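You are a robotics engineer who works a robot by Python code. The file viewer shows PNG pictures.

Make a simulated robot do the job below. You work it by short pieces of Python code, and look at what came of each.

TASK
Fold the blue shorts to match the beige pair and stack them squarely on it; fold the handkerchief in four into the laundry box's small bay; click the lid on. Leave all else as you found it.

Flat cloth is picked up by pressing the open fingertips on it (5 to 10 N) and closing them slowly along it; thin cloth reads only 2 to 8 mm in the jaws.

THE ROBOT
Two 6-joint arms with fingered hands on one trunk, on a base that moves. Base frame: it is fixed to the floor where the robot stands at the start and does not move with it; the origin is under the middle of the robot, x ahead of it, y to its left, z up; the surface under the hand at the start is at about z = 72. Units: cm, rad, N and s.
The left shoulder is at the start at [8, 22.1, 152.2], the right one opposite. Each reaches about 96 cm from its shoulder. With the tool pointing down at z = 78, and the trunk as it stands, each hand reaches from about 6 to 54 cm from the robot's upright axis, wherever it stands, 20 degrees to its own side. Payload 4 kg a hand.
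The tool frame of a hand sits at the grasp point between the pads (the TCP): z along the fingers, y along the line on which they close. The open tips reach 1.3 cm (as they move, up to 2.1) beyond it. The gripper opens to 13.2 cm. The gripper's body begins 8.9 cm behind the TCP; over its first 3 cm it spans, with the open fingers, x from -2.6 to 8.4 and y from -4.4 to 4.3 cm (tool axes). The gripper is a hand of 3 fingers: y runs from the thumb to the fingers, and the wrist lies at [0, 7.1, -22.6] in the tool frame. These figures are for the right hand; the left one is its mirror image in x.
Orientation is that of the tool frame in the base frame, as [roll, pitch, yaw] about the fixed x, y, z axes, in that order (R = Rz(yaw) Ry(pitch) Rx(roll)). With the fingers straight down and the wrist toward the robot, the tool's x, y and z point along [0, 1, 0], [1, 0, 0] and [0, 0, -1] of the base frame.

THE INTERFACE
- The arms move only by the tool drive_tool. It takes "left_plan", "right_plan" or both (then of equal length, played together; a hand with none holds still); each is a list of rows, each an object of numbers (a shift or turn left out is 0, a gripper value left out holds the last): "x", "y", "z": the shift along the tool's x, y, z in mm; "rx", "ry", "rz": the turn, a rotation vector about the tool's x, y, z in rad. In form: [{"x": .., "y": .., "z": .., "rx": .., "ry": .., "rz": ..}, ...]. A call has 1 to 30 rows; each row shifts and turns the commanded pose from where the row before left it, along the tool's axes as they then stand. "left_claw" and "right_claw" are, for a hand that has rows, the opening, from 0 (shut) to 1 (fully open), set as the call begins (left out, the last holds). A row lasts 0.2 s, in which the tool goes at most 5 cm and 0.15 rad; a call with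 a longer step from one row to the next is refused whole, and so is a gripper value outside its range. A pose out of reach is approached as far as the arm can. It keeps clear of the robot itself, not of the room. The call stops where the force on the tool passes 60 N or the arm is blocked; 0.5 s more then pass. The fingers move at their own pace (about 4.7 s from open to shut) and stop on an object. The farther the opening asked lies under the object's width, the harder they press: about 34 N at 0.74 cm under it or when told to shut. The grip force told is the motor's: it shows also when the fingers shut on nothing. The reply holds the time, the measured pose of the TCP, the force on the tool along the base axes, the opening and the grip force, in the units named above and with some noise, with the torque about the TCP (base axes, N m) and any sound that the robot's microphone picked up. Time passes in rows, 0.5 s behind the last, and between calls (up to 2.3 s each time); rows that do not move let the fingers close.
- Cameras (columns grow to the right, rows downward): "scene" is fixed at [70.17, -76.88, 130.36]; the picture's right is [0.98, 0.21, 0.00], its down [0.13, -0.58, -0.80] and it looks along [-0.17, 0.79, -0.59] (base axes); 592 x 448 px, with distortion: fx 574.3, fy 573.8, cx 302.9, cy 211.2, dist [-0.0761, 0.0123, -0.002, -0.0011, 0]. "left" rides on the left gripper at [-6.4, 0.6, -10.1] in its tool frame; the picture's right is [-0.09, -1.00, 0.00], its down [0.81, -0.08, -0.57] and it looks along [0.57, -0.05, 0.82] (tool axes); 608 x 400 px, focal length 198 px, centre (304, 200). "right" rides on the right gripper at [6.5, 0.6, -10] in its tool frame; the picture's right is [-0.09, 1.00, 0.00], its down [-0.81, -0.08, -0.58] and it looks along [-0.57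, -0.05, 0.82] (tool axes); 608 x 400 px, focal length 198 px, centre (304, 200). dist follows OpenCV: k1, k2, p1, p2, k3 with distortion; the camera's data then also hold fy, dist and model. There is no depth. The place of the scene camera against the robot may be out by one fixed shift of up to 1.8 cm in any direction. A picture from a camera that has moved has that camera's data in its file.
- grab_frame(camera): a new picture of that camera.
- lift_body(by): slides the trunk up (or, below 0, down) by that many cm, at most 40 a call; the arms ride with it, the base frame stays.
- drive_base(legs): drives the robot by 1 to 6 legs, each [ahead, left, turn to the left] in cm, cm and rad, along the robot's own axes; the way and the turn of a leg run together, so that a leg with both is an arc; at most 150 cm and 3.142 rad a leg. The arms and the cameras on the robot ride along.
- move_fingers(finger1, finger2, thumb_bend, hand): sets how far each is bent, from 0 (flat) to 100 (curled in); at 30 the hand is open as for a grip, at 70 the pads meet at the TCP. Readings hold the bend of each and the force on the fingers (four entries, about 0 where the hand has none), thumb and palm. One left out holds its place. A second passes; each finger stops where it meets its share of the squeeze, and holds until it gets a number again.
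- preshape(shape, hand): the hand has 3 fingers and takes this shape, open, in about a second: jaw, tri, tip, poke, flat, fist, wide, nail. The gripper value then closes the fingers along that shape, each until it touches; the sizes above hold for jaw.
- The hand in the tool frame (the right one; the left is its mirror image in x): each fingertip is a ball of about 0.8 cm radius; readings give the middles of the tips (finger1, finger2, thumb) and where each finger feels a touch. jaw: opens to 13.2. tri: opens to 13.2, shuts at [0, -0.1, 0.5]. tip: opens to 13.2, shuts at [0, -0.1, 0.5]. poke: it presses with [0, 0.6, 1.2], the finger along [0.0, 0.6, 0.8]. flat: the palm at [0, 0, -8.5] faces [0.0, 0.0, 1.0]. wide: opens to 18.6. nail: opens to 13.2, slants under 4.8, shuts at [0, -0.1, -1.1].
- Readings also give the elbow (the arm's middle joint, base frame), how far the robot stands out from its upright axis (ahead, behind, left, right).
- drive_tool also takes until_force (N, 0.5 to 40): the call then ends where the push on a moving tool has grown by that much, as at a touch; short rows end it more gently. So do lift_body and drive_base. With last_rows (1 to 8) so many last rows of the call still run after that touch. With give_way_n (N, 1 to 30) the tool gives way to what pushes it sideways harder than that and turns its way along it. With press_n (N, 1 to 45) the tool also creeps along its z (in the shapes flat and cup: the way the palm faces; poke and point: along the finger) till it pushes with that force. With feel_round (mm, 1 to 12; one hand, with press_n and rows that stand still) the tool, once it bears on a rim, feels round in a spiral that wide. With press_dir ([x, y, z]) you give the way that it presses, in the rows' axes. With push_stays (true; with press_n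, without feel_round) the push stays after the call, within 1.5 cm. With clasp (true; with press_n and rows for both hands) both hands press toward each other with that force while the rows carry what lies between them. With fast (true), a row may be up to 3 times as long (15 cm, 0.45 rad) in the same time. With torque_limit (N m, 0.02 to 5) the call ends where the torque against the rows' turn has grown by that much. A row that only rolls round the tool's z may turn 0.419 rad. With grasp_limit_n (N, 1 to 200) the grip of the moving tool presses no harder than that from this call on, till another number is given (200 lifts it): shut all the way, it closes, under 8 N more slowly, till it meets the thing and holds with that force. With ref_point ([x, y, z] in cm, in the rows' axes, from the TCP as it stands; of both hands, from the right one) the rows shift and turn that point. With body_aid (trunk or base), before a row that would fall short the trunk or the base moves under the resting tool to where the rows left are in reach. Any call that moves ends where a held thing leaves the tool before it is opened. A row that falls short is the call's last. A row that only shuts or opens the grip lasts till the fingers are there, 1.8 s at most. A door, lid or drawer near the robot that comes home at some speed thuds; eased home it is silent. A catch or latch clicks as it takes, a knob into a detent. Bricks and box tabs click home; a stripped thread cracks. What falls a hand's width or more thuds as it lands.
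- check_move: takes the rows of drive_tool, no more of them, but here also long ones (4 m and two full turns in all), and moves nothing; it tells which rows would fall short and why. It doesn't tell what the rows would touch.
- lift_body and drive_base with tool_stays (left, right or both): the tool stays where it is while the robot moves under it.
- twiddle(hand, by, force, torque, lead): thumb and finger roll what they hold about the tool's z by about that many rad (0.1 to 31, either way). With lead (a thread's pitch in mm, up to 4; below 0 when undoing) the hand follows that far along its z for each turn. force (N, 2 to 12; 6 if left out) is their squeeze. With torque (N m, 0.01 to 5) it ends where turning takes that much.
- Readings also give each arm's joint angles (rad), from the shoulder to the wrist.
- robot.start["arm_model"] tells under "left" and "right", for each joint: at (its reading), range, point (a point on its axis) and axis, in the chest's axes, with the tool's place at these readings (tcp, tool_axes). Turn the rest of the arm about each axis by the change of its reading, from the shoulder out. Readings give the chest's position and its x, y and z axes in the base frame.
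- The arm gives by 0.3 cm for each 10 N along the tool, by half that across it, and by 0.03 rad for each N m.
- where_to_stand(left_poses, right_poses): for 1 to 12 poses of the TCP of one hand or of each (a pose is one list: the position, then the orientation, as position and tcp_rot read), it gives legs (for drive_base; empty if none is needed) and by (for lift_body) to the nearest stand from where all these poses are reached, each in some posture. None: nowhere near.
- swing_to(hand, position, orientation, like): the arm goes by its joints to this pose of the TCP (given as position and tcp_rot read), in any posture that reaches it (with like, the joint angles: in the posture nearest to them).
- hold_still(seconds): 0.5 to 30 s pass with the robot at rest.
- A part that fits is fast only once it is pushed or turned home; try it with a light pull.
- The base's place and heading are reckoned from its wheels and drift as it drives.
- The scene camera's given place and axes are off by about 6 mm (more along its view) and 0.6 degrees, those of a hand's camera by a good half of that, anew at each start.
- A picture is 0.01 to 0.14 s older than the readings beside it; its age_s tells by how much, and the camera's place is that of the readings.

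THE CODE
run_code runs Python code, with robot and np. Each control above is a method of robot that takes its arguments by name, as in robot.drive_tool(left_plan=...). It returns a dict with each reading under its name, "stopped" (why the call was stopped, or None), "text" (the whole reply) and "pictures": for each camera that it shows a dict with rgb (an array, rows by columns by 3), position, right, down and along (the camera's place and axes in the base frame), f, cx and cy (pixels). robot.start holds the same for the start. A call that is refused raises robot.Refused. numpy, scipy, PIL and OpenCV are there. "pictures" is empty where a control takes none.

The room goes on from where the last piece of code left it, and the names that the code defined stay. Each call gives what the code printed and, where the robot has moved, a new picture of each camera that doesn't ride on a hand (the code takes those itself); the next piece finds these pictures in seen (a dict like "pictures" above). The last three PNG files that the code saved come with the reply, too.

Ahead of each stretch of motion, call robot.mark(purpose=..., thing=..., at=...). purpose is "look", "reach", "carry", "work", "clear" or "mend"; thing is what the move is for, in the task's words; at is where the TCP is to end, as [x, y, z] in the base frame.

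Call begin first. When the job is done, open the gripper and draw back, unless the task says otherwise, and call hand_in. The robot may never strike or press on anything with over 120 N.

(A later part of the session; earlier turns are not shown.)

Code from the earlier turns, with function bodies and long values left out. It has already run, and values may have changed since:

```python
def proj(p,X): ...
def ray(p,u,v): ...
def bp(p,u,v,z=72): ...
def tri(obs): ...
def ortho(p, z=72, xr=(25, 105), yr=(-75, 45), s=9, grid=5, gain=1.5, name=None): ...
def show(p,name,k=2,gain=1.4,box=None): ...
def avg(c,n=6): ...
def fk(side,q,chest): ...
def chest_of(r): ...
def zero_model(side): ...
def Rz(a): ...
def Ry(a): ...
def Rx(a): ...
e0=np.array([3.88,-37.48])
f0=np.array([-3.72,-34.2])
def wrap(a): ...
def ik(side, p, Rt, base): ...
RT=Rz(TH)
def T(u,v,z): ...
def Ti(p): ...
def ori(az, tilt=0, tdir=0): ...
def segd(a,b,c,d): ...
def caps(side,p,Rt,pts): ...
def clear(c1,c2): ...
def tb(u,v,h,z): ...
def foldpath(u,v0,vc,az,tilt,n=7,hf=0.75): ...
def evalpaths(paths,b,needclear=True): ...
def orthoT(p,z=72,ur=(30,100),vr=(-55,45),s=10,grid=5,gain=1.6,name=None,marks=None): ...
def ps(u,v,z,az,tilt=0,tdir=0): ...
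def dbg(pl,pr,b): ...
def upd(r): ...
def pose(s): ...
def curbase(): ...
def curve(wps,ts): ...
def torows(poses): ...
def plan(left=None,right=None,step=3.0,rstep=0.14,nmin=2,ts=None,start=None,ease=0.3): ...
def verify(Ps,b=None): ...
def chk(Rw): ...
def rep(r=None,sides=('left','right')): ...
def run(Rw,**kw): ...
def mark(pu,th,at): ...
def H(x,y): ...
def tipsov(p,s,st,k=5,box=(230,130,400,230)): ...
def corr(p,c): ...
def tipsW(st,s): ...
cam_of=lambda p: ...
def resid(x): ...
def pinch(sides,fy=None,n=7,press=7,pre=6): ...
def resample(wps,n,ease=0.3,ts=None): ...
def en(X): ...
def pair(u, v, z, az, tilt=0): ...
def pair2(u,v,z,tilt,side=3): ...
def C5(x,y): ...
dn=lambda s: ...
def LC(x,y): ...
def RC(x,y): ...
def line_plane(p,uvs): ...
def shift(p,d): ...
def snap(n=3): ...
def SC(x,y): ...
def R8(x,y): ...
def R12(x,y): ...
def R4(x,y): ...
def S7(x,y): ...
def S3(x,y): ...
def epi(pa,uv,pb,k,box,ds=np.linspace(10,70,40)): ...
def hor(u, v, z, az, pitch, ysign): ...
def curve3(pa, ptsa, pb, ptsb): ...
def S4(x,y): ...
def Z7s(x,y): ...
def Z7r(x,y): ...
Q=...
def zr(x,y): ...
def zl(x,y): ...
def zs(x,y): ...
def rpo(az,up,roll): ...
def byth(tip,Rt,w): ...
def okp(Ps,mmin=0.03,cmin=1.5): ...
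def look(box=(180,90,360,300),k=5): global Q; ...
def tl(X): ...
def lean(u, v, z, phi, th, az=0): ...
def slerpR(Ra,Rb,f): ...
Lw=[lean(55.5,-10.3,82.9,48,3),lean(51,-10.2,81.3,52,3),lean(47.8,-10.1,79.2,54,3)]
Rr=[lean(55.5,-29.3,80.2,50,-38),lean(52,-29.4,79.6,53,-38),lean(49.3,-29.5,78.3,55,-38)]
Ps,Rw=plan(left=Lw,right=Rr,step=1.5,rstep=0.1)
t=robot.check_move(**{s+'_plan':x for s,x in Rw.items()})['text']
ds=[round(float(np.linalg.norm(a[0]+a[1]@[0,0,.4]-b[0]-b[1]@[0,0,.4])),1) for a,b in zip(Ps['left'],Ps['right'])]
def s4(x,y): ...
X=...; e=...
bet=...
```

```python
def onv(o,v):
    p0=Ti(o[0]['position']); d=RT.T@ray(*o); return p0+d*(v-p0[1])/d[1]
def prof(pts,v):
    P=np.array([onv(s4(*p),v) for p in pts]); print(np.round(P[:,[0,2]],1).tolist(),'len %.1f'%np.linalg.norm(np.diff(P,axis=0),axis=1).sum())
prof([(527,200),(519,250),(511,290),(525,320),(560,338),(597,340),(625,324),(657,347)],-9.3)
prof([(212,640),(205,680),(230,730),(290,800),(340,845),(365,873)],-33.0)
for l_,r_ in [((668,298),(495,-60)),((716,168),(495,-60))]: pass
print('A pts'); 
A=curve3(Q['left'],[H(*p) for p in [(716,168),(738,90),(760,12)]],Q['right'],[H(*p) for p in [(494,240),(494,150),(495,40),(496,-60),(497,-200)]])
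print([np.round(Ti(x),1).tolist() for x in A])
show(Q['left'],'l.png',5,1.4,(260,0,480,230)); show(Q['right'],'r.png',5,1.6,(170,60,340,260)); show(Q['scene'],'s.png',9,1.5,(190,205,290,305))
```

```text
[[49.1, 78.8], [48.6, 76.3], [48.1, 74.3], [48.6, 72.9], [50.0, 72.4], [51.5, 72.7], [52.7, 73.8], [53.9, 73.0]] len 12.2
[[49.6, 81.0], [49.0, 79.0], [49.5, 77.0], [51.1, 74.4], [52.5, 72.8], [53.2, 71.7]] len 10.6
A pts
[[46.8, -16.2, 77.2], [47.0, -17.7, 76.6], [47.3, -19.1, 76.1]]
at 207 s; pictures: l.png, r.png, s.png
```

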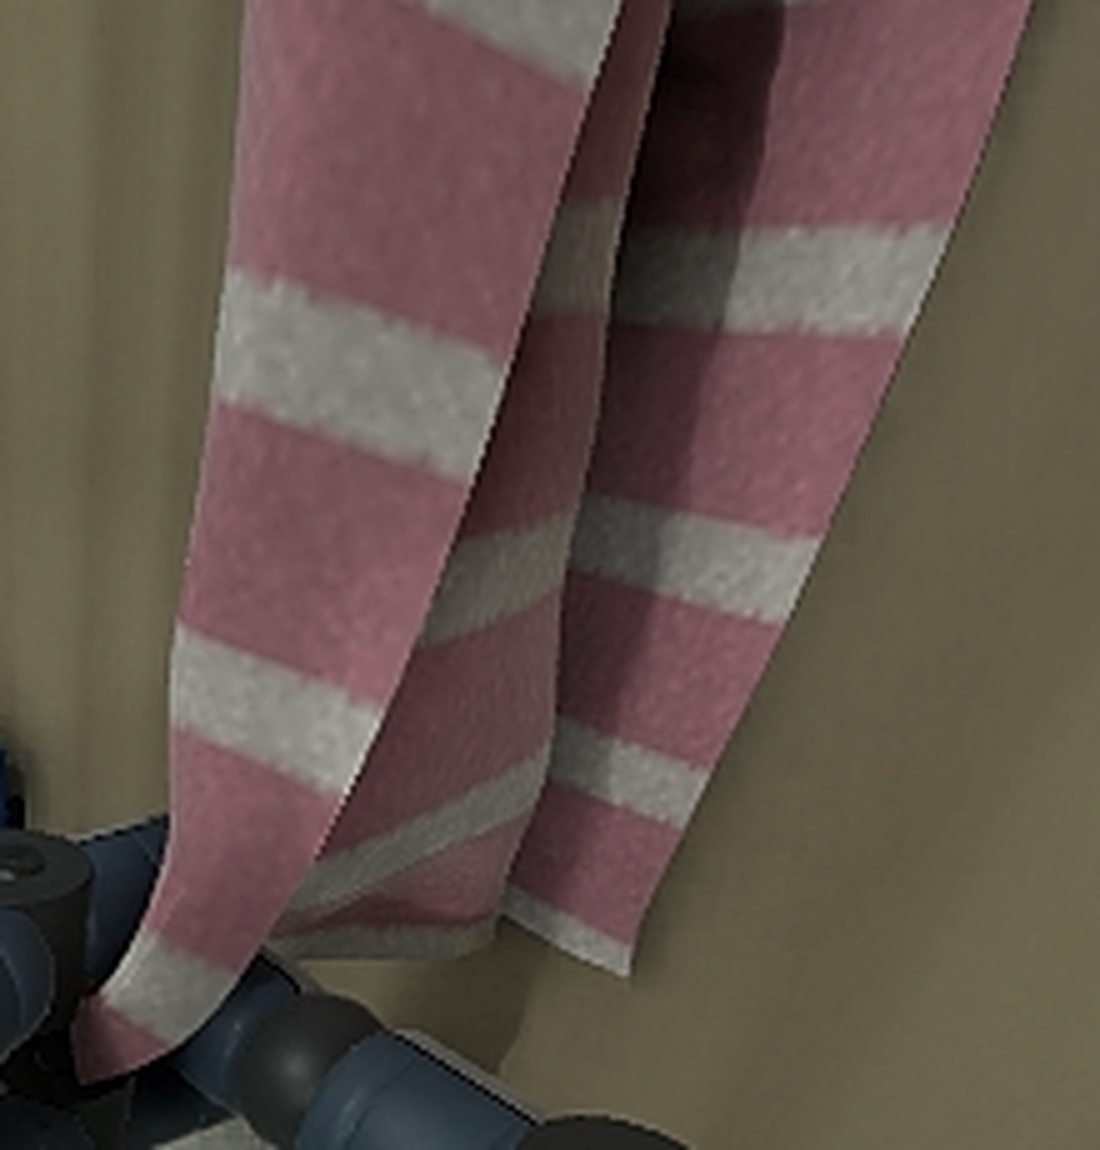

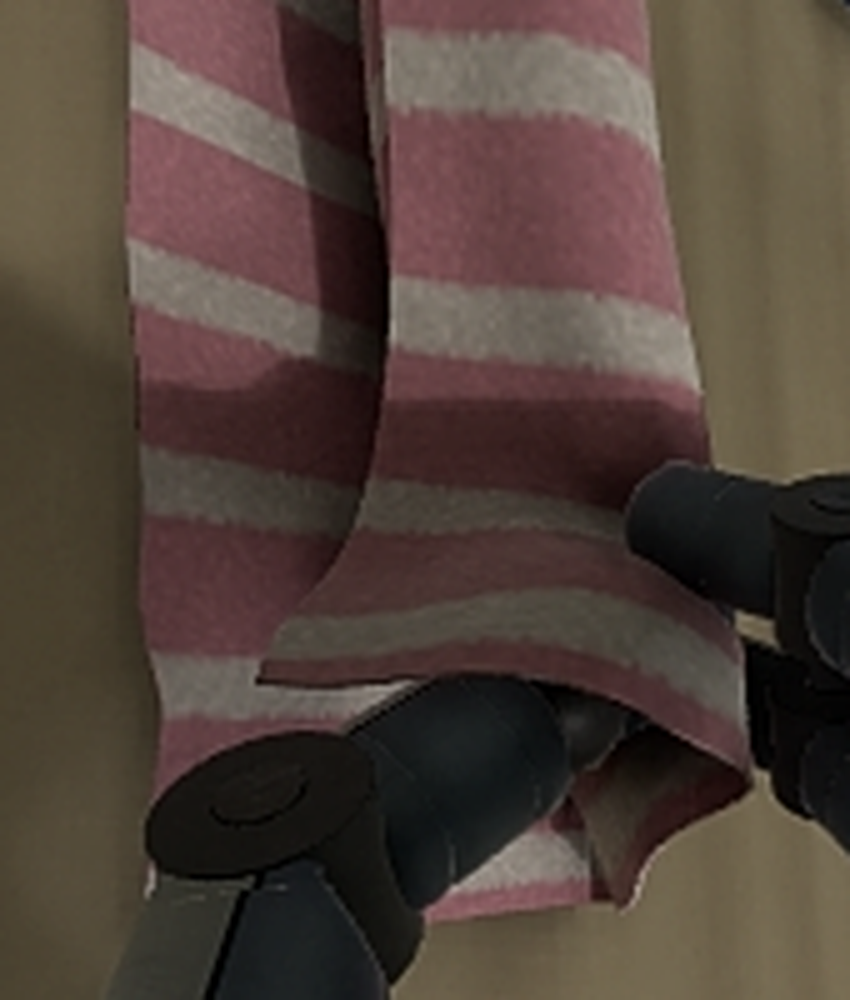

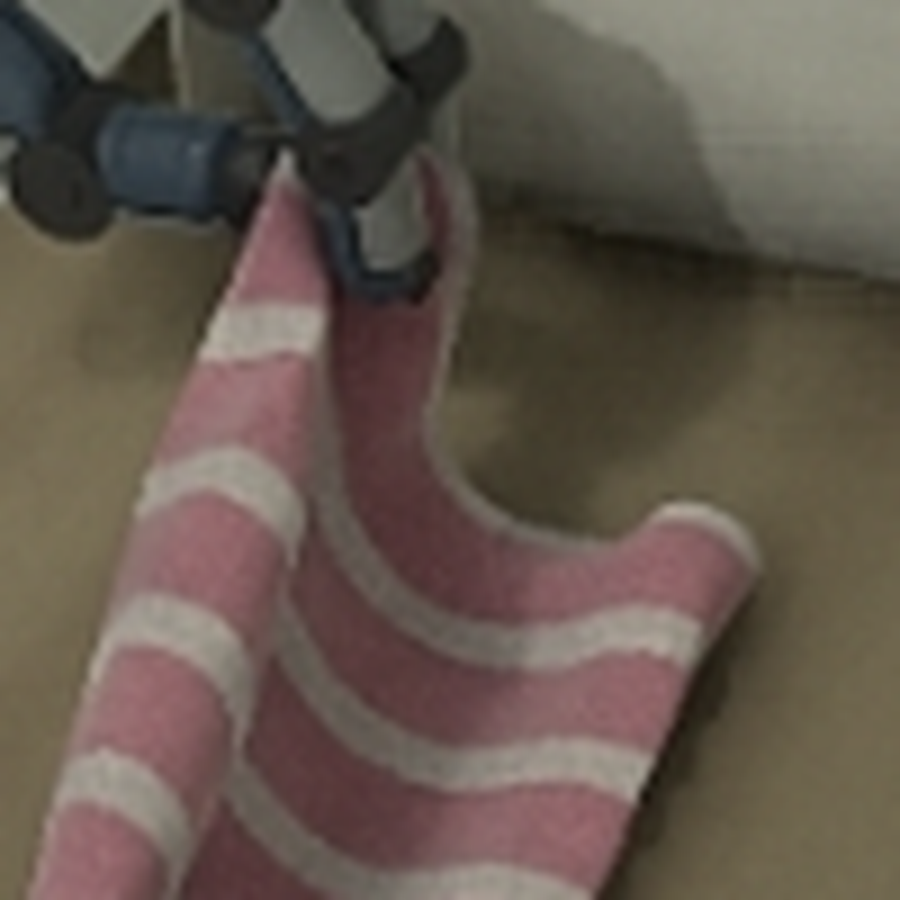

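```python
Lw=[lean(53,-10.1,87,50,3),lean(59.5,-10.1,95.3,48,3),lean(56,-10.1,93.2,46,3),lean(48,-10.1,87,44,3),lean(40.5,-10.1,81,42,3),lean(34.7,-10.1,77.3,40,3),lean(33.6,-10.1,75,40,3)]
Rr=[lean(53.5,-29.4,84.2,52,-38),lean(59.5,-29.2,91.3,50,-38),lean(56.3,-29.2,89.2,48,-38),lean(49.5,-29.3,83.5,47,-38),lean(43.3,-29.4,79,46,-38),lean(38.6,-29.4,76.7,45,-38),lean(37.6,-29.4,74.8,45,-38)]
dbg(Lw,Rr,curbase())
b0=curbase()
for zc in (146,149,152):
    print(zc); dbg([lean(42.3,-11.8,73.3,p,0) for p in (0,5,10)]+[lean(42.3,-11.8,76,0,0),lean(48,-11.8,87,30,0)],[lean(42.3,-30.2,73.3,p,0) for p in (0,5,10)]+[lean(42.3,-30.2,76,0,0),lean(48,-30.2,87,30,0)],(b0[0],b0[1],b0[2],zc))
```

```text
0 l [-0.69  0.05  1.58 -0.08 -1.47  0.68] m0.54 E[ 14.  14. 109.] r [ 0.42  0.03  1.42  0.48 -1.59 -0.95] m0.42 E[ 14. -29. 109.] cl 10.2
1 l [-0.59  0.21  1.63 -0.05 -1.7   0.57] m0.30 E[ 20.  11. 110.] r [ 0.35  0.17  1.47  0.48 -1.76 -0.79] m0.25 E[ 18. -31. 110.] cl 10.2
2 l [-0.63  0.15  1.66 -0.03 -1.7   0.61] m0.30 E[ 18.  12. 109.] r [ 0.37  0.1   1.5   0.47 -1.76 -0.81] m0.24 E[ 16. -30. 109.] cl 10.2
3 l [-0.74 -0.01  1.68 -0.02 -1.59  0.73] m0.41 E[ 13.  15. 108.] r [ 0.44 -0.03  1.49  0.44 -1.68 -0.94] m0.33 E[ 11. -28. 108.] cl 10.1
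4 l [-0.88 -0.12  1.63 -0.   -1.46  0.87] m0.55 E[ 10.  18. 108.] r [ 0.53 -0.14  1.46  0.4  -1.61 -1.06] m0.40 E[  8. -26. 108.] cl 10.1
5 l [-1.01 -0.17  1.58  0.02 -1.37  1.  ] m0.63 E[  9.  20. 108.] r [ 0.62 -0.21  1.46  0.37 -1.59 -1.16] m0.42 E[  6. -25. 108.] cl 10.1
6 l [-1.04 -0.17  1.51  0.02 -1.3   1.03] m0.70 E[  9.  19. 108.] r [ 0.64 -0.2   1.4   0.36 -1.54 -1.2 ] m0.47 E[  6. -25. 108.] cl 10.1
146
0 l [-0.61  0.44  0.69  0.4  -1.71  0.58] m0.29 E[ 26.   6. 114.] r [ 0.06  0.13  1.14 -0.06 -1.97 -0.09] m0.04 E[ 18. -28. 109.] cl 1.0
1 l [-0.64  0.36  0.84  0.36 -1.69  0.62] m0.31 E[ 23.   7. 112.] r [ 0.06  0.07  1.24 -0.05 -1.92 -0.09] m0.09 E[ 15. -27. 109.] cl 1.0
2 l [-0.67  0.29  0.95  0.33 -1.66  0.65] m0.35 E[ 21.   8. 111.] r [ 0.07  0.01  1.32 -0.05 -1.85 -0.09] m0.16 E[ 13. -27. 109.] cl 1.0
3 l [-0.61  0.38  0.88  0.41 -1.83  0.63] m0.18 E[ 24.   7. 113.] r [ 0.06  0.1   1.26 -0.06 -2.06 -0.09] m-0.06 E[ 17. -27. 109.] cl 1.0
4 l [-0.7   0.15  1.55  0.12 -1.82  0.75] m0.18 E[ 17.  11. 110.] r [ 0.08 -0.11  1.84 -0.02 -1.9  -0.1 ] m0.10 E[  9. -27. 108.] cl 1.0
149
0 l out r [ 0.06  0.18  0.98 -0.06 -1.86 -0.08] m0.15 E[ 20. -28. 113.] 
1 l [-0.64  0.45  0.6   0.36 -1.55  0.56] m0.23 E[ 26.   5. 117.] r [ 0.06  0.11  1.09 -0.05 -1.81 -0.08] m0.20 E[ 17. -28. 112.] cl 1.0
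2 l [-0.67  0.36  0.76  0.32 -1.53  0.61] m0.39 E[ 23.   7. 115.] r [ 0.07  0.04  1.19 -0.05 -1.75 -0.09] m0.26 E[ 15. -27. 112.] cl 1.0
3 l [-0.61  0.45  0.66  0.4  -1.7   0.57] m0.30 E[ 26.   6. 117.] r [ 0.06  0.14  1.13 -0.06 -1.96 -0.09] m0.05 E[ 18. -28. 112.] cl 1.0
4 l [-0.7   0.15  1.45  0.12 -1.74  0.74] m0.27 E[ 17.  11. 113.] r [ 0.08 -0.11  1.76 -0.02 -1.82 -0.1 ] m0.19 E[  9. -27. 111.] cl 1.0
152
0 l out r [ 0.06  0.25  0.78 -0.05 -1.73 -0.07] m0.28 E[ 22. -28. 117.] 
1 l out r [ 0.06  0.17  0.92 -0.05 -1.69 -0.08] m0.31 E[ 19. -28. 116.] 
2 l [-0.67  0.49  0.41  0.33 -1.34  0.54] m0.05 E[ 26.   4. 121.] r [ 0.07  0.09  1.03 -0.05 -1.64 -0.08] m0.37 E[ 16. -28. 115.] cl 1.0
3 l out r [ 0.06  0.19  0.97 -0.06 -1.85 -0.08] m0.16 E[ 20. -28. 116.] 
4 l [-0.7   0.16  1.35  0.12 -1.65  0.73] m0.36 E[ 17.  11. 116.] r [ 0.08 -0.11  1.66 -0.02 -1.73 -0.1 ] m0.28 E[  9. -27. 114.] cl 1.0
at 207 s; pictures: none, as the robot has not moved
```

```python
Ps,Rw=plan(left=Lw[:2],right=Rr[:2],step=2.6,rstep=0.1,ease=0.5)
Ps2,Rw2=plan(left=Lw[2:6],right=Rr[2:6],step=2.0,rstep=0.1,start={'left':Lw[1],'right':Rr[1]},ease=0.5)
verify(Ps); verify(Ps2)
RW={s:Rw[s]+[{}]+Rw2[s] for s in Rw}; print(len(RW['left']))
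t=robot.check_move(**{s+'_plan':x[:30] for s,x in RW.items()})['text']; print(t)
ds=[round(float(np.linalg.norm(a[0]+a[1]@[0,0,.4]-b[0]-b[1]@[0,0,.4])),1) for P in (Ps,Ps2) for a,b in zip(P['left'],P['right'])]; print(ds)
if t.startswith('every row') and okp(Ps) and okp(Ps2) and max(ds)<19.8:
    mark('mend','handkerchief',Rr[5][0])
    r=run(RW); rep(r)
    look((40,190,330,430),4)
```

```text
rows 10 margin {'left': (0.3, 10, [-0.59, 0.21, 0.0, 1.63, -0.05, -1.7, 0.57]), 'right': (0.25, 10, [0.35, 0.17, 0.0, 1.47, 0.48, -1.76, -0.79])} clear 10.0
rows 20 margin {'left': (0.3, 0, [-0.59, 0.21, 0.0, 1.63, -0.05, -1.7, 0.57]), 'right': (0.24, 3, [0.37, 0.12, 0.0, 1.49, 0.47, -1.76, -0.81])} clear 10.1
31
every row is in reach
left fingertips at the last pose, as now bent (base frame): [[35.0, -14.9, 77.6], [34.5, -12.4, 77.4], [34.7, -13.6, 77.8]]
right fingertips at the last pose, as now bent (base frame): [[36.3, -31.9, 77.3], [37.2, -33.8, 76.2], [36.2, -33.0, 76.7]]
[19.2, 19.2, 19.2, 19.2, 19.2, 19.2, 19.3, 19.3, 19.3, 19.3, 19.2, 19.2, 19.2, 19.2, 19.2, 19.2, 19.2, 19.3, 19.3, 19.3, 19.3, 19.3, 19.3, 19.3, 19.3, 19.3, 19.3, 19.4, 19.4, 19.4, 19.4, 19.4]
t 214.7 stopped: None []
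left [ 34.8  -10.16  77.27] w 0.0 g 34.0 F [-0.1, -0.5, -1.6] tips [[35.4, -11.4, 77.2], [34.8, -9.0, 76.9], [35.1, -10.2, 77.4]] q [-1.023, -0.173, 0.0, 1.58, 0.016, -1.367, 1.014]
right [ 38.61 -29.4   76.57] w 0.0 g 34.5 F [2.4, 1.2, -0.5] tips [[38.6, -28.2, 77.0], [39.7, -30.0, 75.9], [38.6, -29.2, 76.3]] q [0.625, -0.209, 0.0, 1.463, 0.367, -1.583, -1.162]
base [  1.9  -4.5 145.9] -1.4
at 215 s; pictures: scene, s.png, l.png, r.png
```

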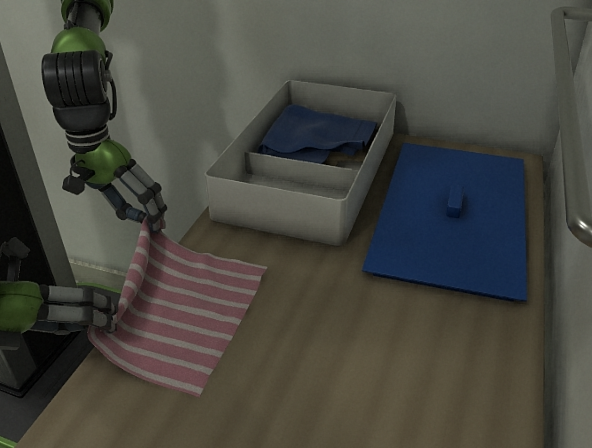

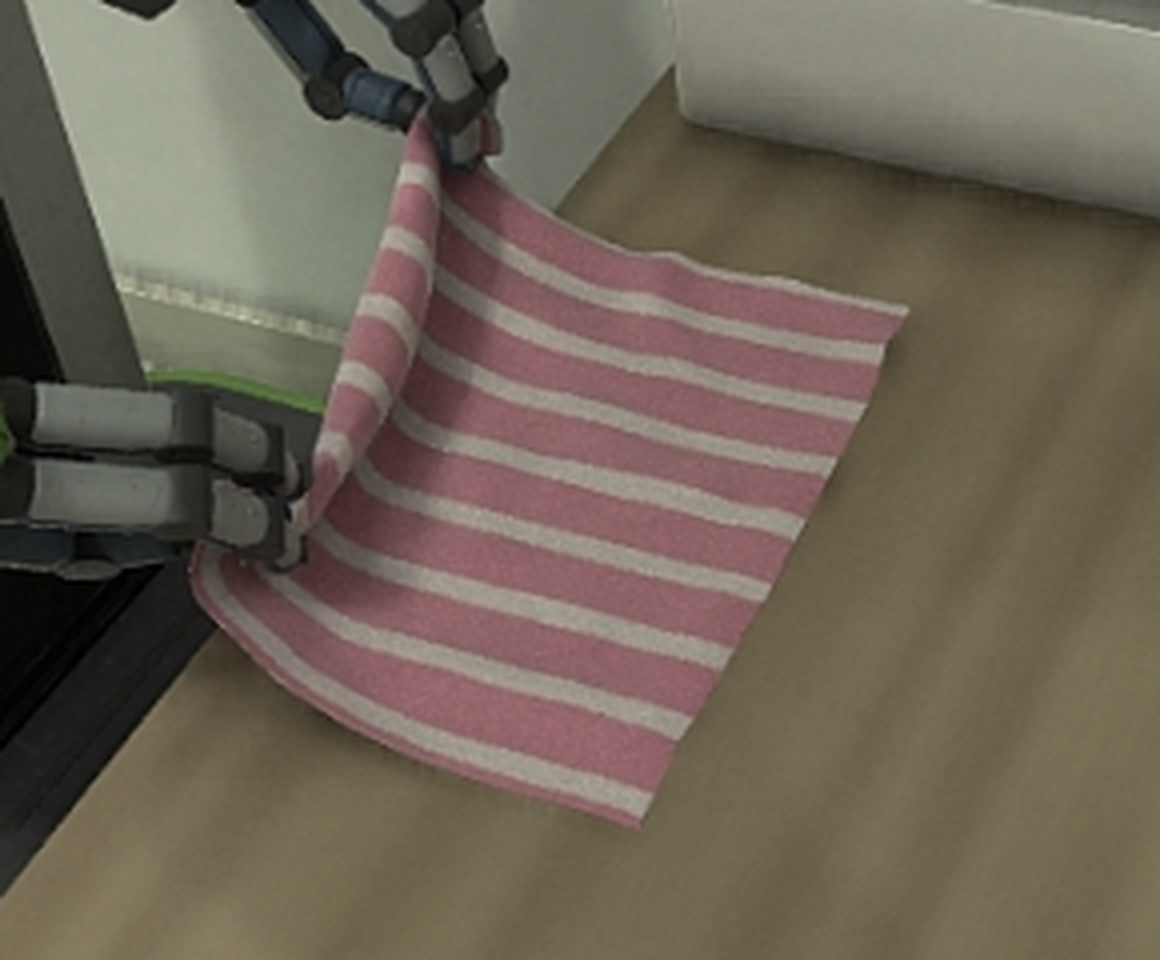

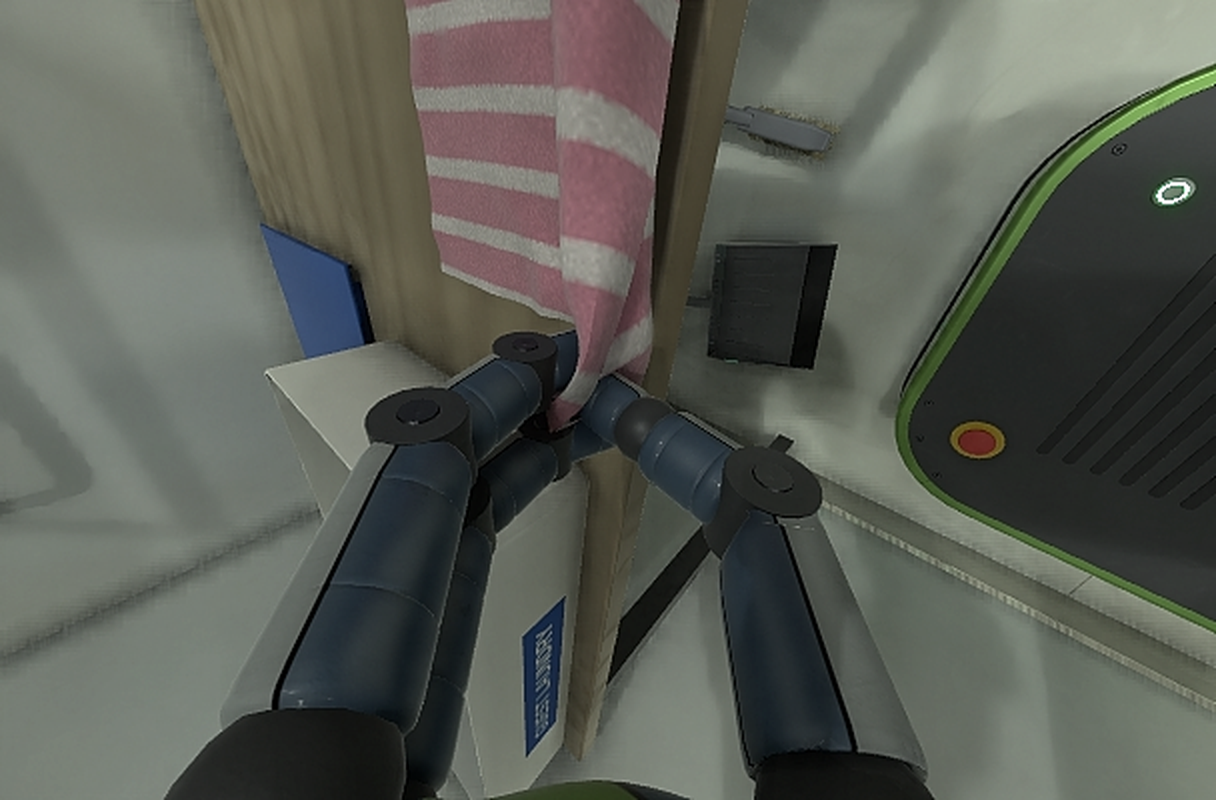

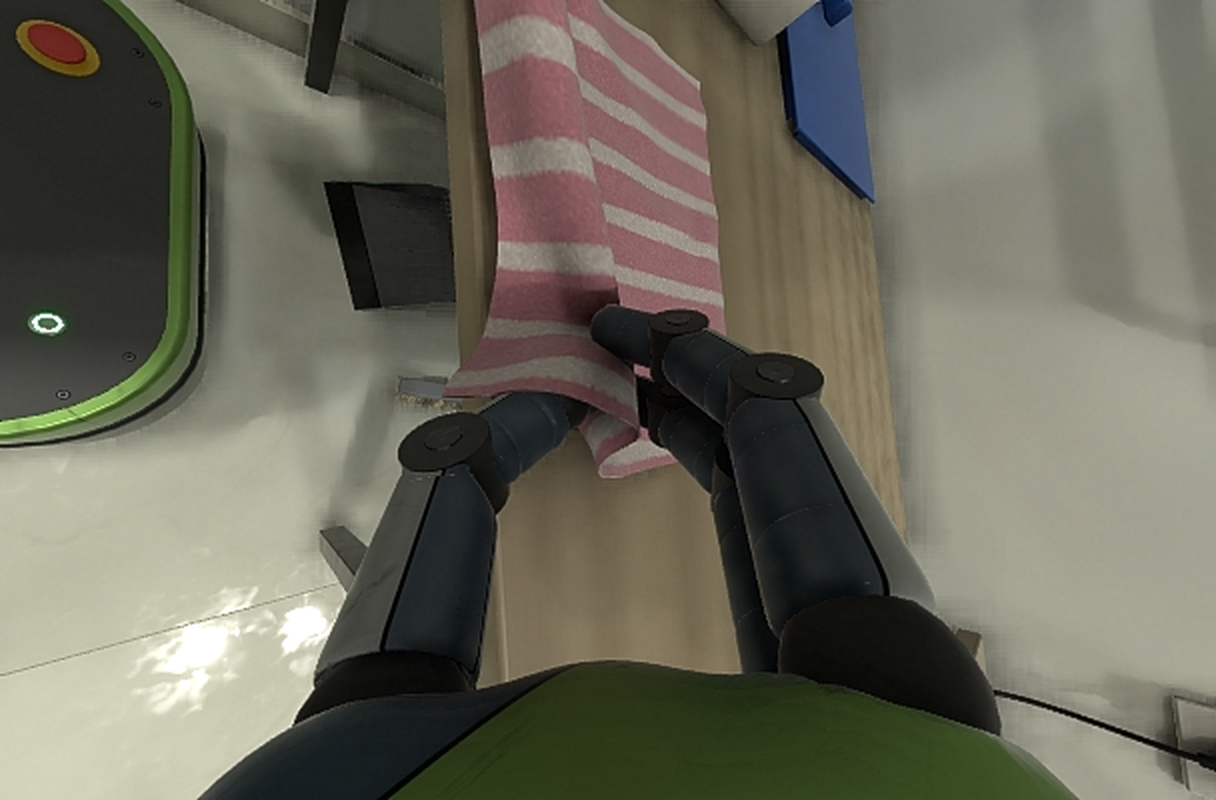

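```python
def s4(x,y): return (Q['scene'],40+x/4-.5,190+y/4-.5)
pR,RR_=pose('right'); pL,RL=pose('left')
print('B',[np.round(Ti(bp(*s4(*p),72.2)),1).tolist() for p in [(910,310),(884,352),(835,465),(769,592),(692,725),(638,828)]])
print('B from left',[np.round(Ti(bp(Q['left'],*H(*p),72.2)),1).tolist() for p in [(442,272),(432,222),(426,167),(414,98),(408,18)]])
print('edge scene',[np.round(Ti(bp(*s4(*p),72.0)),1).tolist() for p in [(672,65),(556,210),(215,632),(0,900)]])
print('edge right',[np.round(Ti(bp(Q['right'],*H(*p),72.0)),1).tolist() for p in [(465,20),(478,250),(500,550),(508,670)]])
for l_,r_ in [((672,20),(481,45)),((657,155),(474,-60))]:
    X,e=tri([(Q['left'],*H(*l_)),(Q['right'],*H(*r_))]); print('A',np.round(Ti(X),1),e)
print('cam',np.round(Ti(Q['right']['position']),1))
for p in [(443,396),(487,327),(497,255),(493,163),(481,45)]:
    print(p,[np.round(Ti(bp(Q['right'],*H(*p),z)),1).tolist() for z in (74.5,73.5,72.5)])
```

```text
B [[52.7, -9.0, 72.2], [52.6, -11.4, 72.2], [53.1, -17.4, 72.2], [53.2, -23.4, 72.2], [53.0, -29.2, 72.2], [53.1, -33.2, 72.2]]
B from left [[52.6, -9.2, 72.2], [53.0, -12.0, 72.2], [52.9, -14.9, 72.2], [53.2, -18.0, 72.2], [52.8, -21.1, 72.2]]
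edge scene [[37.2, 2.9, 72.0], [37.0, -7.5, 72.0], [36.5, -30.6, 72.0], [36.3, -41.5, 72.0]]
edge right [[36.6, -15.3, 72.0], [36.6, -24.3, 72.0], [36.8, -35.4, 72.0], [36.8, -39.7, 72.0]]
A [ 35.7 -19.1  75. ] [array([0.2, 0. ]), array([ 0.1, -0. ])]
A [ 35.4 -16.4  75.4] [array([-1.,  0.]), array([-0.9, -0. ])]
cam [ 30.2 -30.9  85.8]
(443, 396) [[34.2, -29.9, 74.5], [34.5, -29.9, 73.5], [34.8, -29.8, 72.5]]
(487, 327) [[35.6, -27.9, 74.5], [36.0, -27.6, 73.5], [36.5, -27.3, 72.5]]
(497, 255) [[36.0, -25.5, 74.5], [36.6, -25.0, 73.5], [37.1, -24.5, 72.5]]
(493, 163) [[36.1, -22.5, 74.5], [36.6, -21.7, 73.5], [37.1, -21.0, 72.5]]
(481, 45) [[35.9, -18.6, 74.5], [36.4, -17.5, 73.5], [36.9, -16.5, 72.5]]
at 215 s; pictures: none, as the robot has not moved
```

```python
Lw=[lean(33.6,-10.0,76.3,40,3),lean(32.8,-10.0,73.9,40,3)]
Rr=[lean(37.4,-29.4,76.1,45,-38),lean(36.9,-29.4,74.6,45,-38)]
Ps,Rw=plan(left=Lw,right=Rr,step=1.0,rstep=0.1)
L2=[lean(32.6,-7.8,73.9,40,3),lean(32.6,-6.0,74.6,38,3),lean(35,-7,79,24,5),lean(40.8,-11.3,77.5,8,7)]
R2=[lean(36.6,-32.4,74.3,45,-38),lean(36.4,-35.4,74.6,43,-36),lean(37.5,-34.8,79,27,-22),lean(40.8,-30.8,77.5,10,-7)]
Ps2,Rw2=plan(left=L2,right=R2,step=1.8,rstep=0.12,start={'left':Lw[-1],'right':Rr[-1]})
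verify(Ps); verify(Ps2)
t=robot.check_move(**{s+'_plan':Rw[s]+Rw2[s] for s in Rw})['text']; print(t)
if t.startswith('every row') and okp(Ps) and okp(Ps2):
    mark('carry','handkerchief',Rr[-1][0])
    r=run(Rw); rep(r)
    mark('reach','handkerchief',R2[-1][0])
    r=run({s:[{}]*2+x for s,x in Rw2.items()},left_claw=0.215,right_claw=0.215); rep(r)
    look((40,190,330,430),4)
```

```text
Traceback (most recent call last):
  File "code110", line 7, in <module>
    verify(Ps); verify(Ps2)
    ~~~~~~^^^^
  File "code15", line 40, in verify
    p=Ps[s][i] if s in Ps else pose(s); so=ik(s,*p,b)
                                           ~~^^^^^^^^
  File "code7", line 16, in ik
    if D>L1+L2-0.05 or D<20: return []
         ~~^~~
ValueError: setting an array element with a sequence. The requested array has an inhomogeneous shape after 3 dimensions. The detected shape was (4, 2, 3) + inhomogeneous part.
at 215 s; pictures: none, as the robot has not moved
```

```python
LwB=L2; RwB=R2
L1=np.linalg.norm(e0); L2=np.linalg.norm(f0)
verify(Ps); verify(Ps2)
t=robot.check_move(**{s+'_plan':Rw[s]+Rw2[s] for s in Rw})['text']; print(t)
if t.startswith('every row') and okp(Ps) and okp(Ps2):
    mark('carry','handkerchief',Rr[-1][0])
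    r=run(Rw); rep(r)
    mark('reach','handkerchief',RwB[-1][0])
    r=run({s:[{}]*2+x for s,x in Rw2.items()},left_claw=0.215,right_claw=0.215); rep(r)
    look((40,190,330,430),4)
```

```text
rows 5 margin {'left': (0.64, 0, [-1.01, -0.17, 0.0, 1.57, 0.02, -1.37, 1.01]), 'right': (0.43, 1, [0.63, -0.22, 0.0, 1.46, 0.36, -1.58, -1.17])} clear 10.0
rows 15 margin {'left': (0.2, 15, [-0.62, 0.17, 0.0, 1.25, 0.42, -1.81, 0.61]), 'right': (0.01, 15, [0.17, -0.05, 0.0, 1.51, -0.0, -1.99, -0.24])} clear 4.6
every row is in reach
left fingertips at the last pose, as now bent (base frame): [[39.9, -16.6, 77.2], [39.5, -14.1, 77.2], [39.8, -15.3, 77.5]]
right fingertips at the last pose, as now bent (base frame): [[38.1, -33.5, 77.2], [37.9, -35.8, 76.9], [37.5, -34.7, 77.3]]
at 215 s; pictures: scene
```

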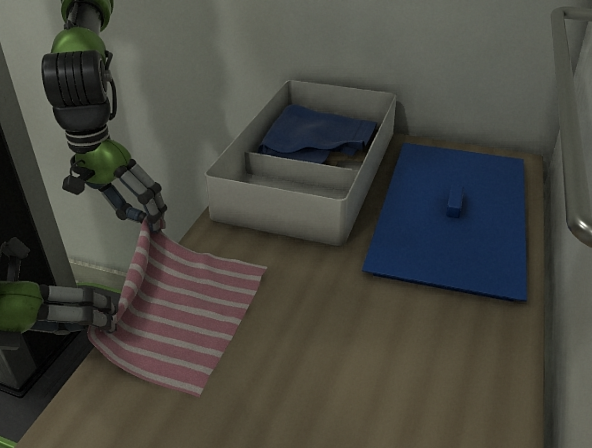

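```python
b0=curbase(); b1=(b0[0],b0[1],b0[2],b0[3]+2.2)
dbg([lean(40.8,-11.2,z,p,3) for z,p in ((77,8),(73.3,2))],[lean(40.8,-30.9,z,p,-2) for z,p in ((77,8),(73.3,2))],b1)
Ps2,Rw2=plan(left=LwB[:2],right=RwB[:2],step=1.6,rstep=0.12,start={'left':Lw[-1],'right':Rr[-1]})
mark('carry','handkerchief',Rr[-1][0])
r=run(Rw); rep(r)
mark('clear','handkerchief',RwB[1][0])
r=run({s:[{}]*2+x for s,x in Rw2.items()},left_claw=0.215,right_claw=0.215); rep(r)
mark('reach','handkerchief',T(40.8,-30.9,77))
r=upd(robot.lift_body(by=2.2))
Ps,Rw=plan(left=[lean(35.5,-7.5,79,24,4),lean(40.8,-11.2,77,8,3)],right=[lean(37.7,-34.5,79.2,27,-20),lean(40.8,-30.9,77,8,-2)],step=2,rstep=0.13)
verify(Ps)
if okp(Ps):
    r=run(Rw); rep(r)
look((40,190,330,430),4)
```

```text
0 l [-0.65  0.22  1.1   0.37 -1.74  0.63] m0.27 E[ 19.  10. 112.] r [ 0.11 -0.02  1.39 -0.05 -1.93 -0.15] m0.07 E[ 12. -27. 111.] cl 3.2
1 l [-0.61  0.37  0.75  0.41 -1.65  0.53] m0.36 E[ 24.   7. 115.] r [ 0.1   0.1   1.13 -0.05 -1.89 -0.14] m0.12 E[ 16. -28. 111.] cl 3.2
t 216.2 stopped: None []
left [ 32.81 -10.07  73.89] w 0.0 g 34.4 F [-0.3, -0.6, -0.9] tips [[33.4, -11.3, 73.8], [32.8, -8.9, 73.5], [33.1, -10.1, 74.0]] q [-1.073, -0.169, 0.0, 1.475, 0.021, -1.267, 1.054]
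right [ 36.89 -29.46  74.64] w 0.0 g 33.8 F [1.9, 1.8, 0.1] tips [[36.9, -28.2, 75.1], [38.0, -30.1, 74.0], [36.9, -29.3, 74.4]] q [0.667, -0.218, 0.0, 1.408, 0.354, -1.538, -1.222]
base [  1.9  -4.5 145.9] -1.4
t 218.8 stopped: None []
left [32.54 -6.13 74.59] w 2.9 g 0.1 F [-0.5, -1.2, -1.7] tips [[34.6, -7.3, 75.5], [34.6, -4.9, 75.5], [31.0, -6.2, 72.8]] q [-0.988, -0.258, 0.0, 1.585, 0.056, -1.309, 0.97]
right [ 36.42 -35.51  74.61] w 3.0 g 0.1 F [2.1, 1.1, -1.0] tips [[37.8, -34.3, 76.3], [38.9, -36.1, 75.3], [34.9, -35.2, 72.7]] q [0.81, -0.131, 0.0, 1.349, 0.267, -1.604, -1.304]
base [  1.9  -4.5 145.9] -1.4
rows 8 margin {'left': (0.26, 7, [-0.66, 0.14, 0.0, 1.24, 0.35, -1.74, 0.66]), 'right': (0.07, 8, [0.11, -0.02, 0.0, 1.4, -0.05, -1.93, -0.15])} clear 3.2
t 221.9 stopped: None []
left [ 40.81 -11.26  77.01] w 2.9 g 0.1 F [-0.4, -0.2, -1.2] tips [[43.1, -12.5, 76.8], [43.0, -10.1, 76.8], [38.6, -11.3, 76.3]] q [-0.653, 0.206, 0.0, 1.126, 0.374, -1.744, 0.632]
right [ 40.77 -30.9   77.05] w 3.0 g 0.0 F [1.2, 0.1, 0.1] tips [[43.0, -29.7, 76.9], [43.1, -32.1, 76.7], [38.4, -30.8, 76.2]] q [0.11, -0.031, 0.0, 1.417, -0.052, -1.939, -0.15]
base [  2.1  -4.6 148.1] -1.4
at 222 s; pictures: scene, s.png, l.png, r.png
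```

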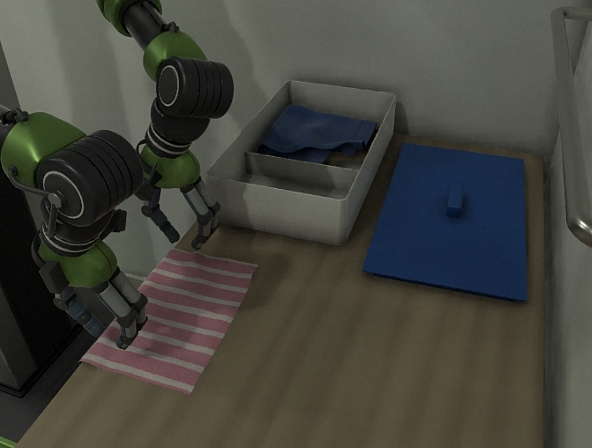

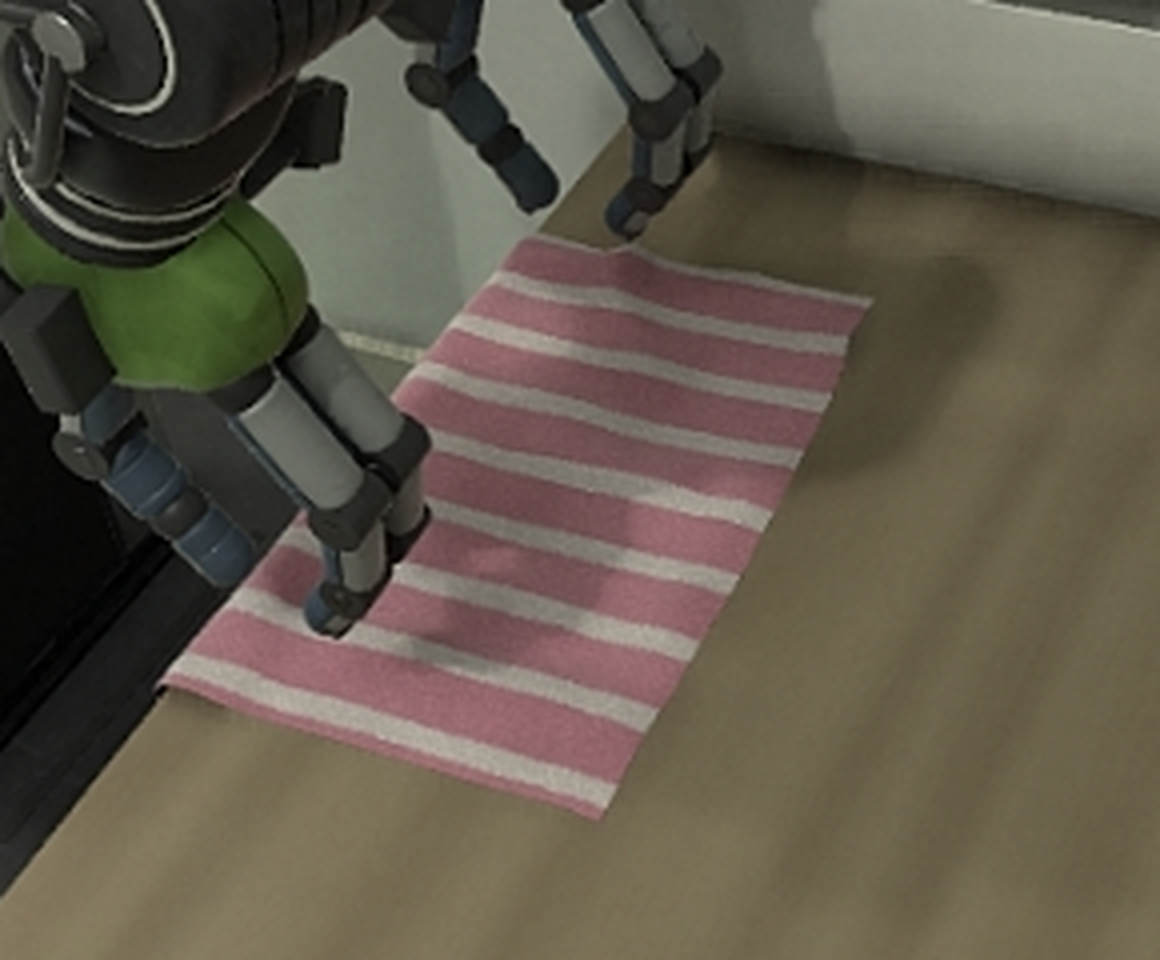

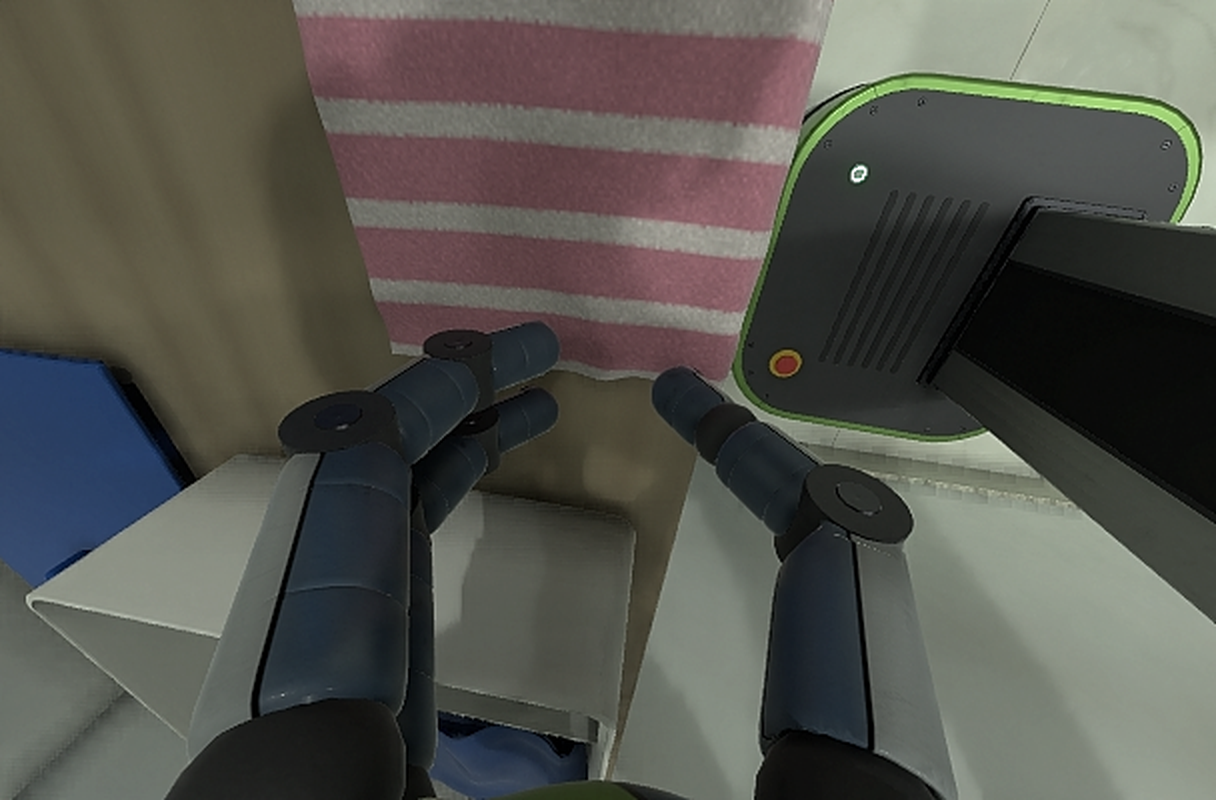

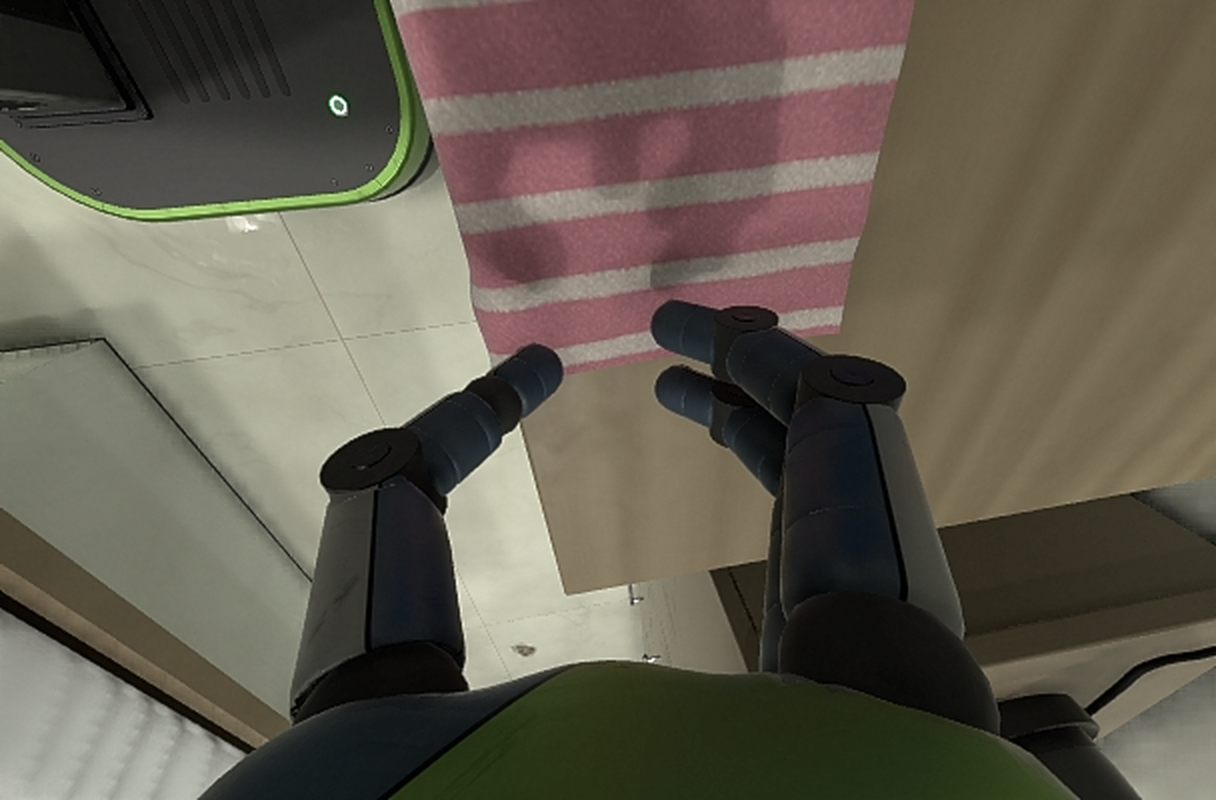

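```python
print('B scene',[np.round(Ti(bp(*s4(*p),72.2)),2).tolist() for p in [(874,301),(847,343),(799,457),(738,585),(656,717),(599,821)]])
print('B left',[np.round(Ti(bp(Q['left'],*H(*p),72.2)),2).tolist() for p in [(392,352),(373,290),(350,212),(320,113),(295,5)]])
print('B right',[np.round(Ti(bp(Q['right'],*H(*p),72.2)),2).tolist() for p in [(840,333),(857,250),(876,165),(905,60)]])
print('beta',[np.round(Ti(bp(Q['left'],*H(*p),72.2)),2).tolist() for p in [(565,371),(600,380),(650,379),(725,383)]])
print('alpha',[np.round(Ti(bp(Q['right'],*H(*p),72.2)),2).tolist() for p in [(565,374),(620,365),(670,357),(790,339)]])
print('near sil L',[np.round(Ti(bp(Q['left'],*H(*p),72.0)),2).tolist() for p in [(742,322),(770,240),(797,140),(830,5)]])
print('near sil R',[np.round(Ti(bp(Q['right'],*H(*p),72.0)),2).tolist() for p in [(492,360),(471,300),(456,215),(427,115),(395,8)]])
print('table edge',[np.round(Ti(bp(Q['left'],*H(*p),72.0)),2).tolist() for p in [(694,460),(655,600)]],[np.round(Ti(bp(Q['right'],*H(*p),72.0)),2).tolist() for p in [(522,425),(565,593)]])
orthoT(Q['scene'],72.2,(34,56),(-37,-5),30,2,1.5,'o.png')
```

```text
B scene [[51.22, -8.91, 72.2], [51.12, -11.4, 72.2], [51.71, -17.39, 72.2], [52.07, -23.48, 72.2], [51.84, -29.28, 72.2], [51.89, -33.35, 72.2]]
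B left [[51.1, -9.14, 72.2], [51.34, -11.92, 72.2], [51.56, -14.86, 72.2], [51.82, -17.89, 72.2], [51.79, -20.57, 72.2]]
B right [[52.15, -33.36, 72.2], [51.98, -29.59, 72.2], [51.9, -26.52, 72.2], [52.03, -23.53, 72.2]]
beta [[43.11, -9.38, 72.2], [41.56, -9.17, 72.2], [39.43, -9.55, 72.2], [36.34, -9.84, 72.2]]
alpha [[39.16, -33.41, 72.2], [41.67, -33.36, 72.2], [43.99, -33.32, 72.2], [49.69, -33.29, 72.2]]
near sil L [[36.26, -12.43, 72.0], [36.06, -15.42, 72.0], [36.07, -18.33, 72.0], [36.17, -21.37, 72.0]]
near sil R [[36.14, -32.32, 72.0], [36.0, -29.61, 72.0], [36.33, -26.55, 72.0], [36.3, -23.66, 72.0], [36.24, -21.22, 72.0]]
table edge [[36.77, -5.47, 72.0], [37.03, 5.86, 72.0]] [[36.67, -35.97, 72.0], [36.55, -50.48, 72.0]]
at 222 s; pictures: o.png
```

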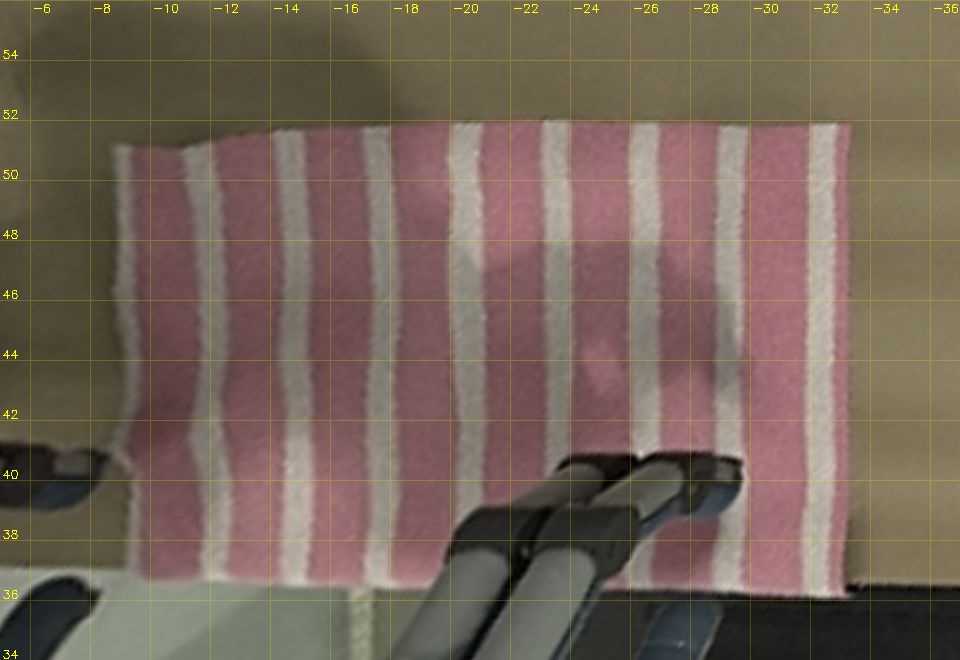

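```python
gl=lean(39.35,-11.6,73.75,2,1.5,az=1.5); gr=lean(39.9,-31.1,73.75,2,-2,az=1.5)
Ps,Rw=plan(left=[lean(39.6,-11.55,75.2,4,2,az=1),gl],right=[lean(40.05,-31.05,75.2,4,-2,az=1),gr],step=1.3,rstep=0.1)
verify(Ps)
if okp(Ps):
    mark('reach','handkerchief',gr[0])
    r=run(Rw,left_claw=0.178); rep(r)
    mark('work','handkerchief',T(39.9,-31.1,73.3))
    r=upd(robot.drive_tool(left_plan=[{}]*5,right_plan=[{}]*5,press_n=7)); rep(r)
    look((40,190,330,430),4)
```

```text
rows 4 margin {'left': (0.27, 0, [-0.65, 0.21, 0.0, 1.11, 0.37, -1.74, 0.63]), 'right': (0.07, 0, [0.11, -0.03, 0.0, 1.4, -0.05, -1.94, -0.15])} clear 2.7
t 223.3 stopped: None []
left [ 39.26 -11.63  73.79] w 2.4 g 0.0 F [-0.3, -0.9, 0.4] tips [[41.3, -12.8, 73.3], [41.1, -10.4, 73.3], [37.2, -11.7, 73.3]] q [-0.653, 0.314, 0.0, 0.852, 0.429, -1.682, 0.625]
right [ 39.86 -31.07  73.74] w 3.0 g 0.0 F [0.2, -0.5, -0.3] tips [[42.1, -29.9, 73.4], [42.2, -32.2, 73.2], [37.5, -31.0, 73.2]] q [0.113, 0.052, 0.0, 1.203, -0.07, -1.911, -0.178]
base [  2.   -4.6 148.1] -1.4
t 224.9 stopped: None []
left [ 39.29 -11.6   73.5 ] w 2.45 g 0.2 F [-0.5, -0.8, 7.1] tips [[41.3, -12.8, 73.0], [41.2, -10.4, 73.0], [37.2, -11.7, 73.0]] q [-0.649, 0.328, 0.0, 0.817, 0.431, -1.67, 0.614]
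right [ 39.89 -31.05  73.38] w 2.17 g 2.7 F [1.0, -0.2, 2.7] tips [[41.5, -29.8, 73.1], [41.5, -32.2, 73.0], [38.5, -31.0, 73.1]] q [0.113, 0.059, 0.0, 1.182, -0.07, -1.897, -0.175]
base [  1.9  -4.6 148.1] -1.4
at 225 s; pictures: scene, s.png, l.png, r.png
```

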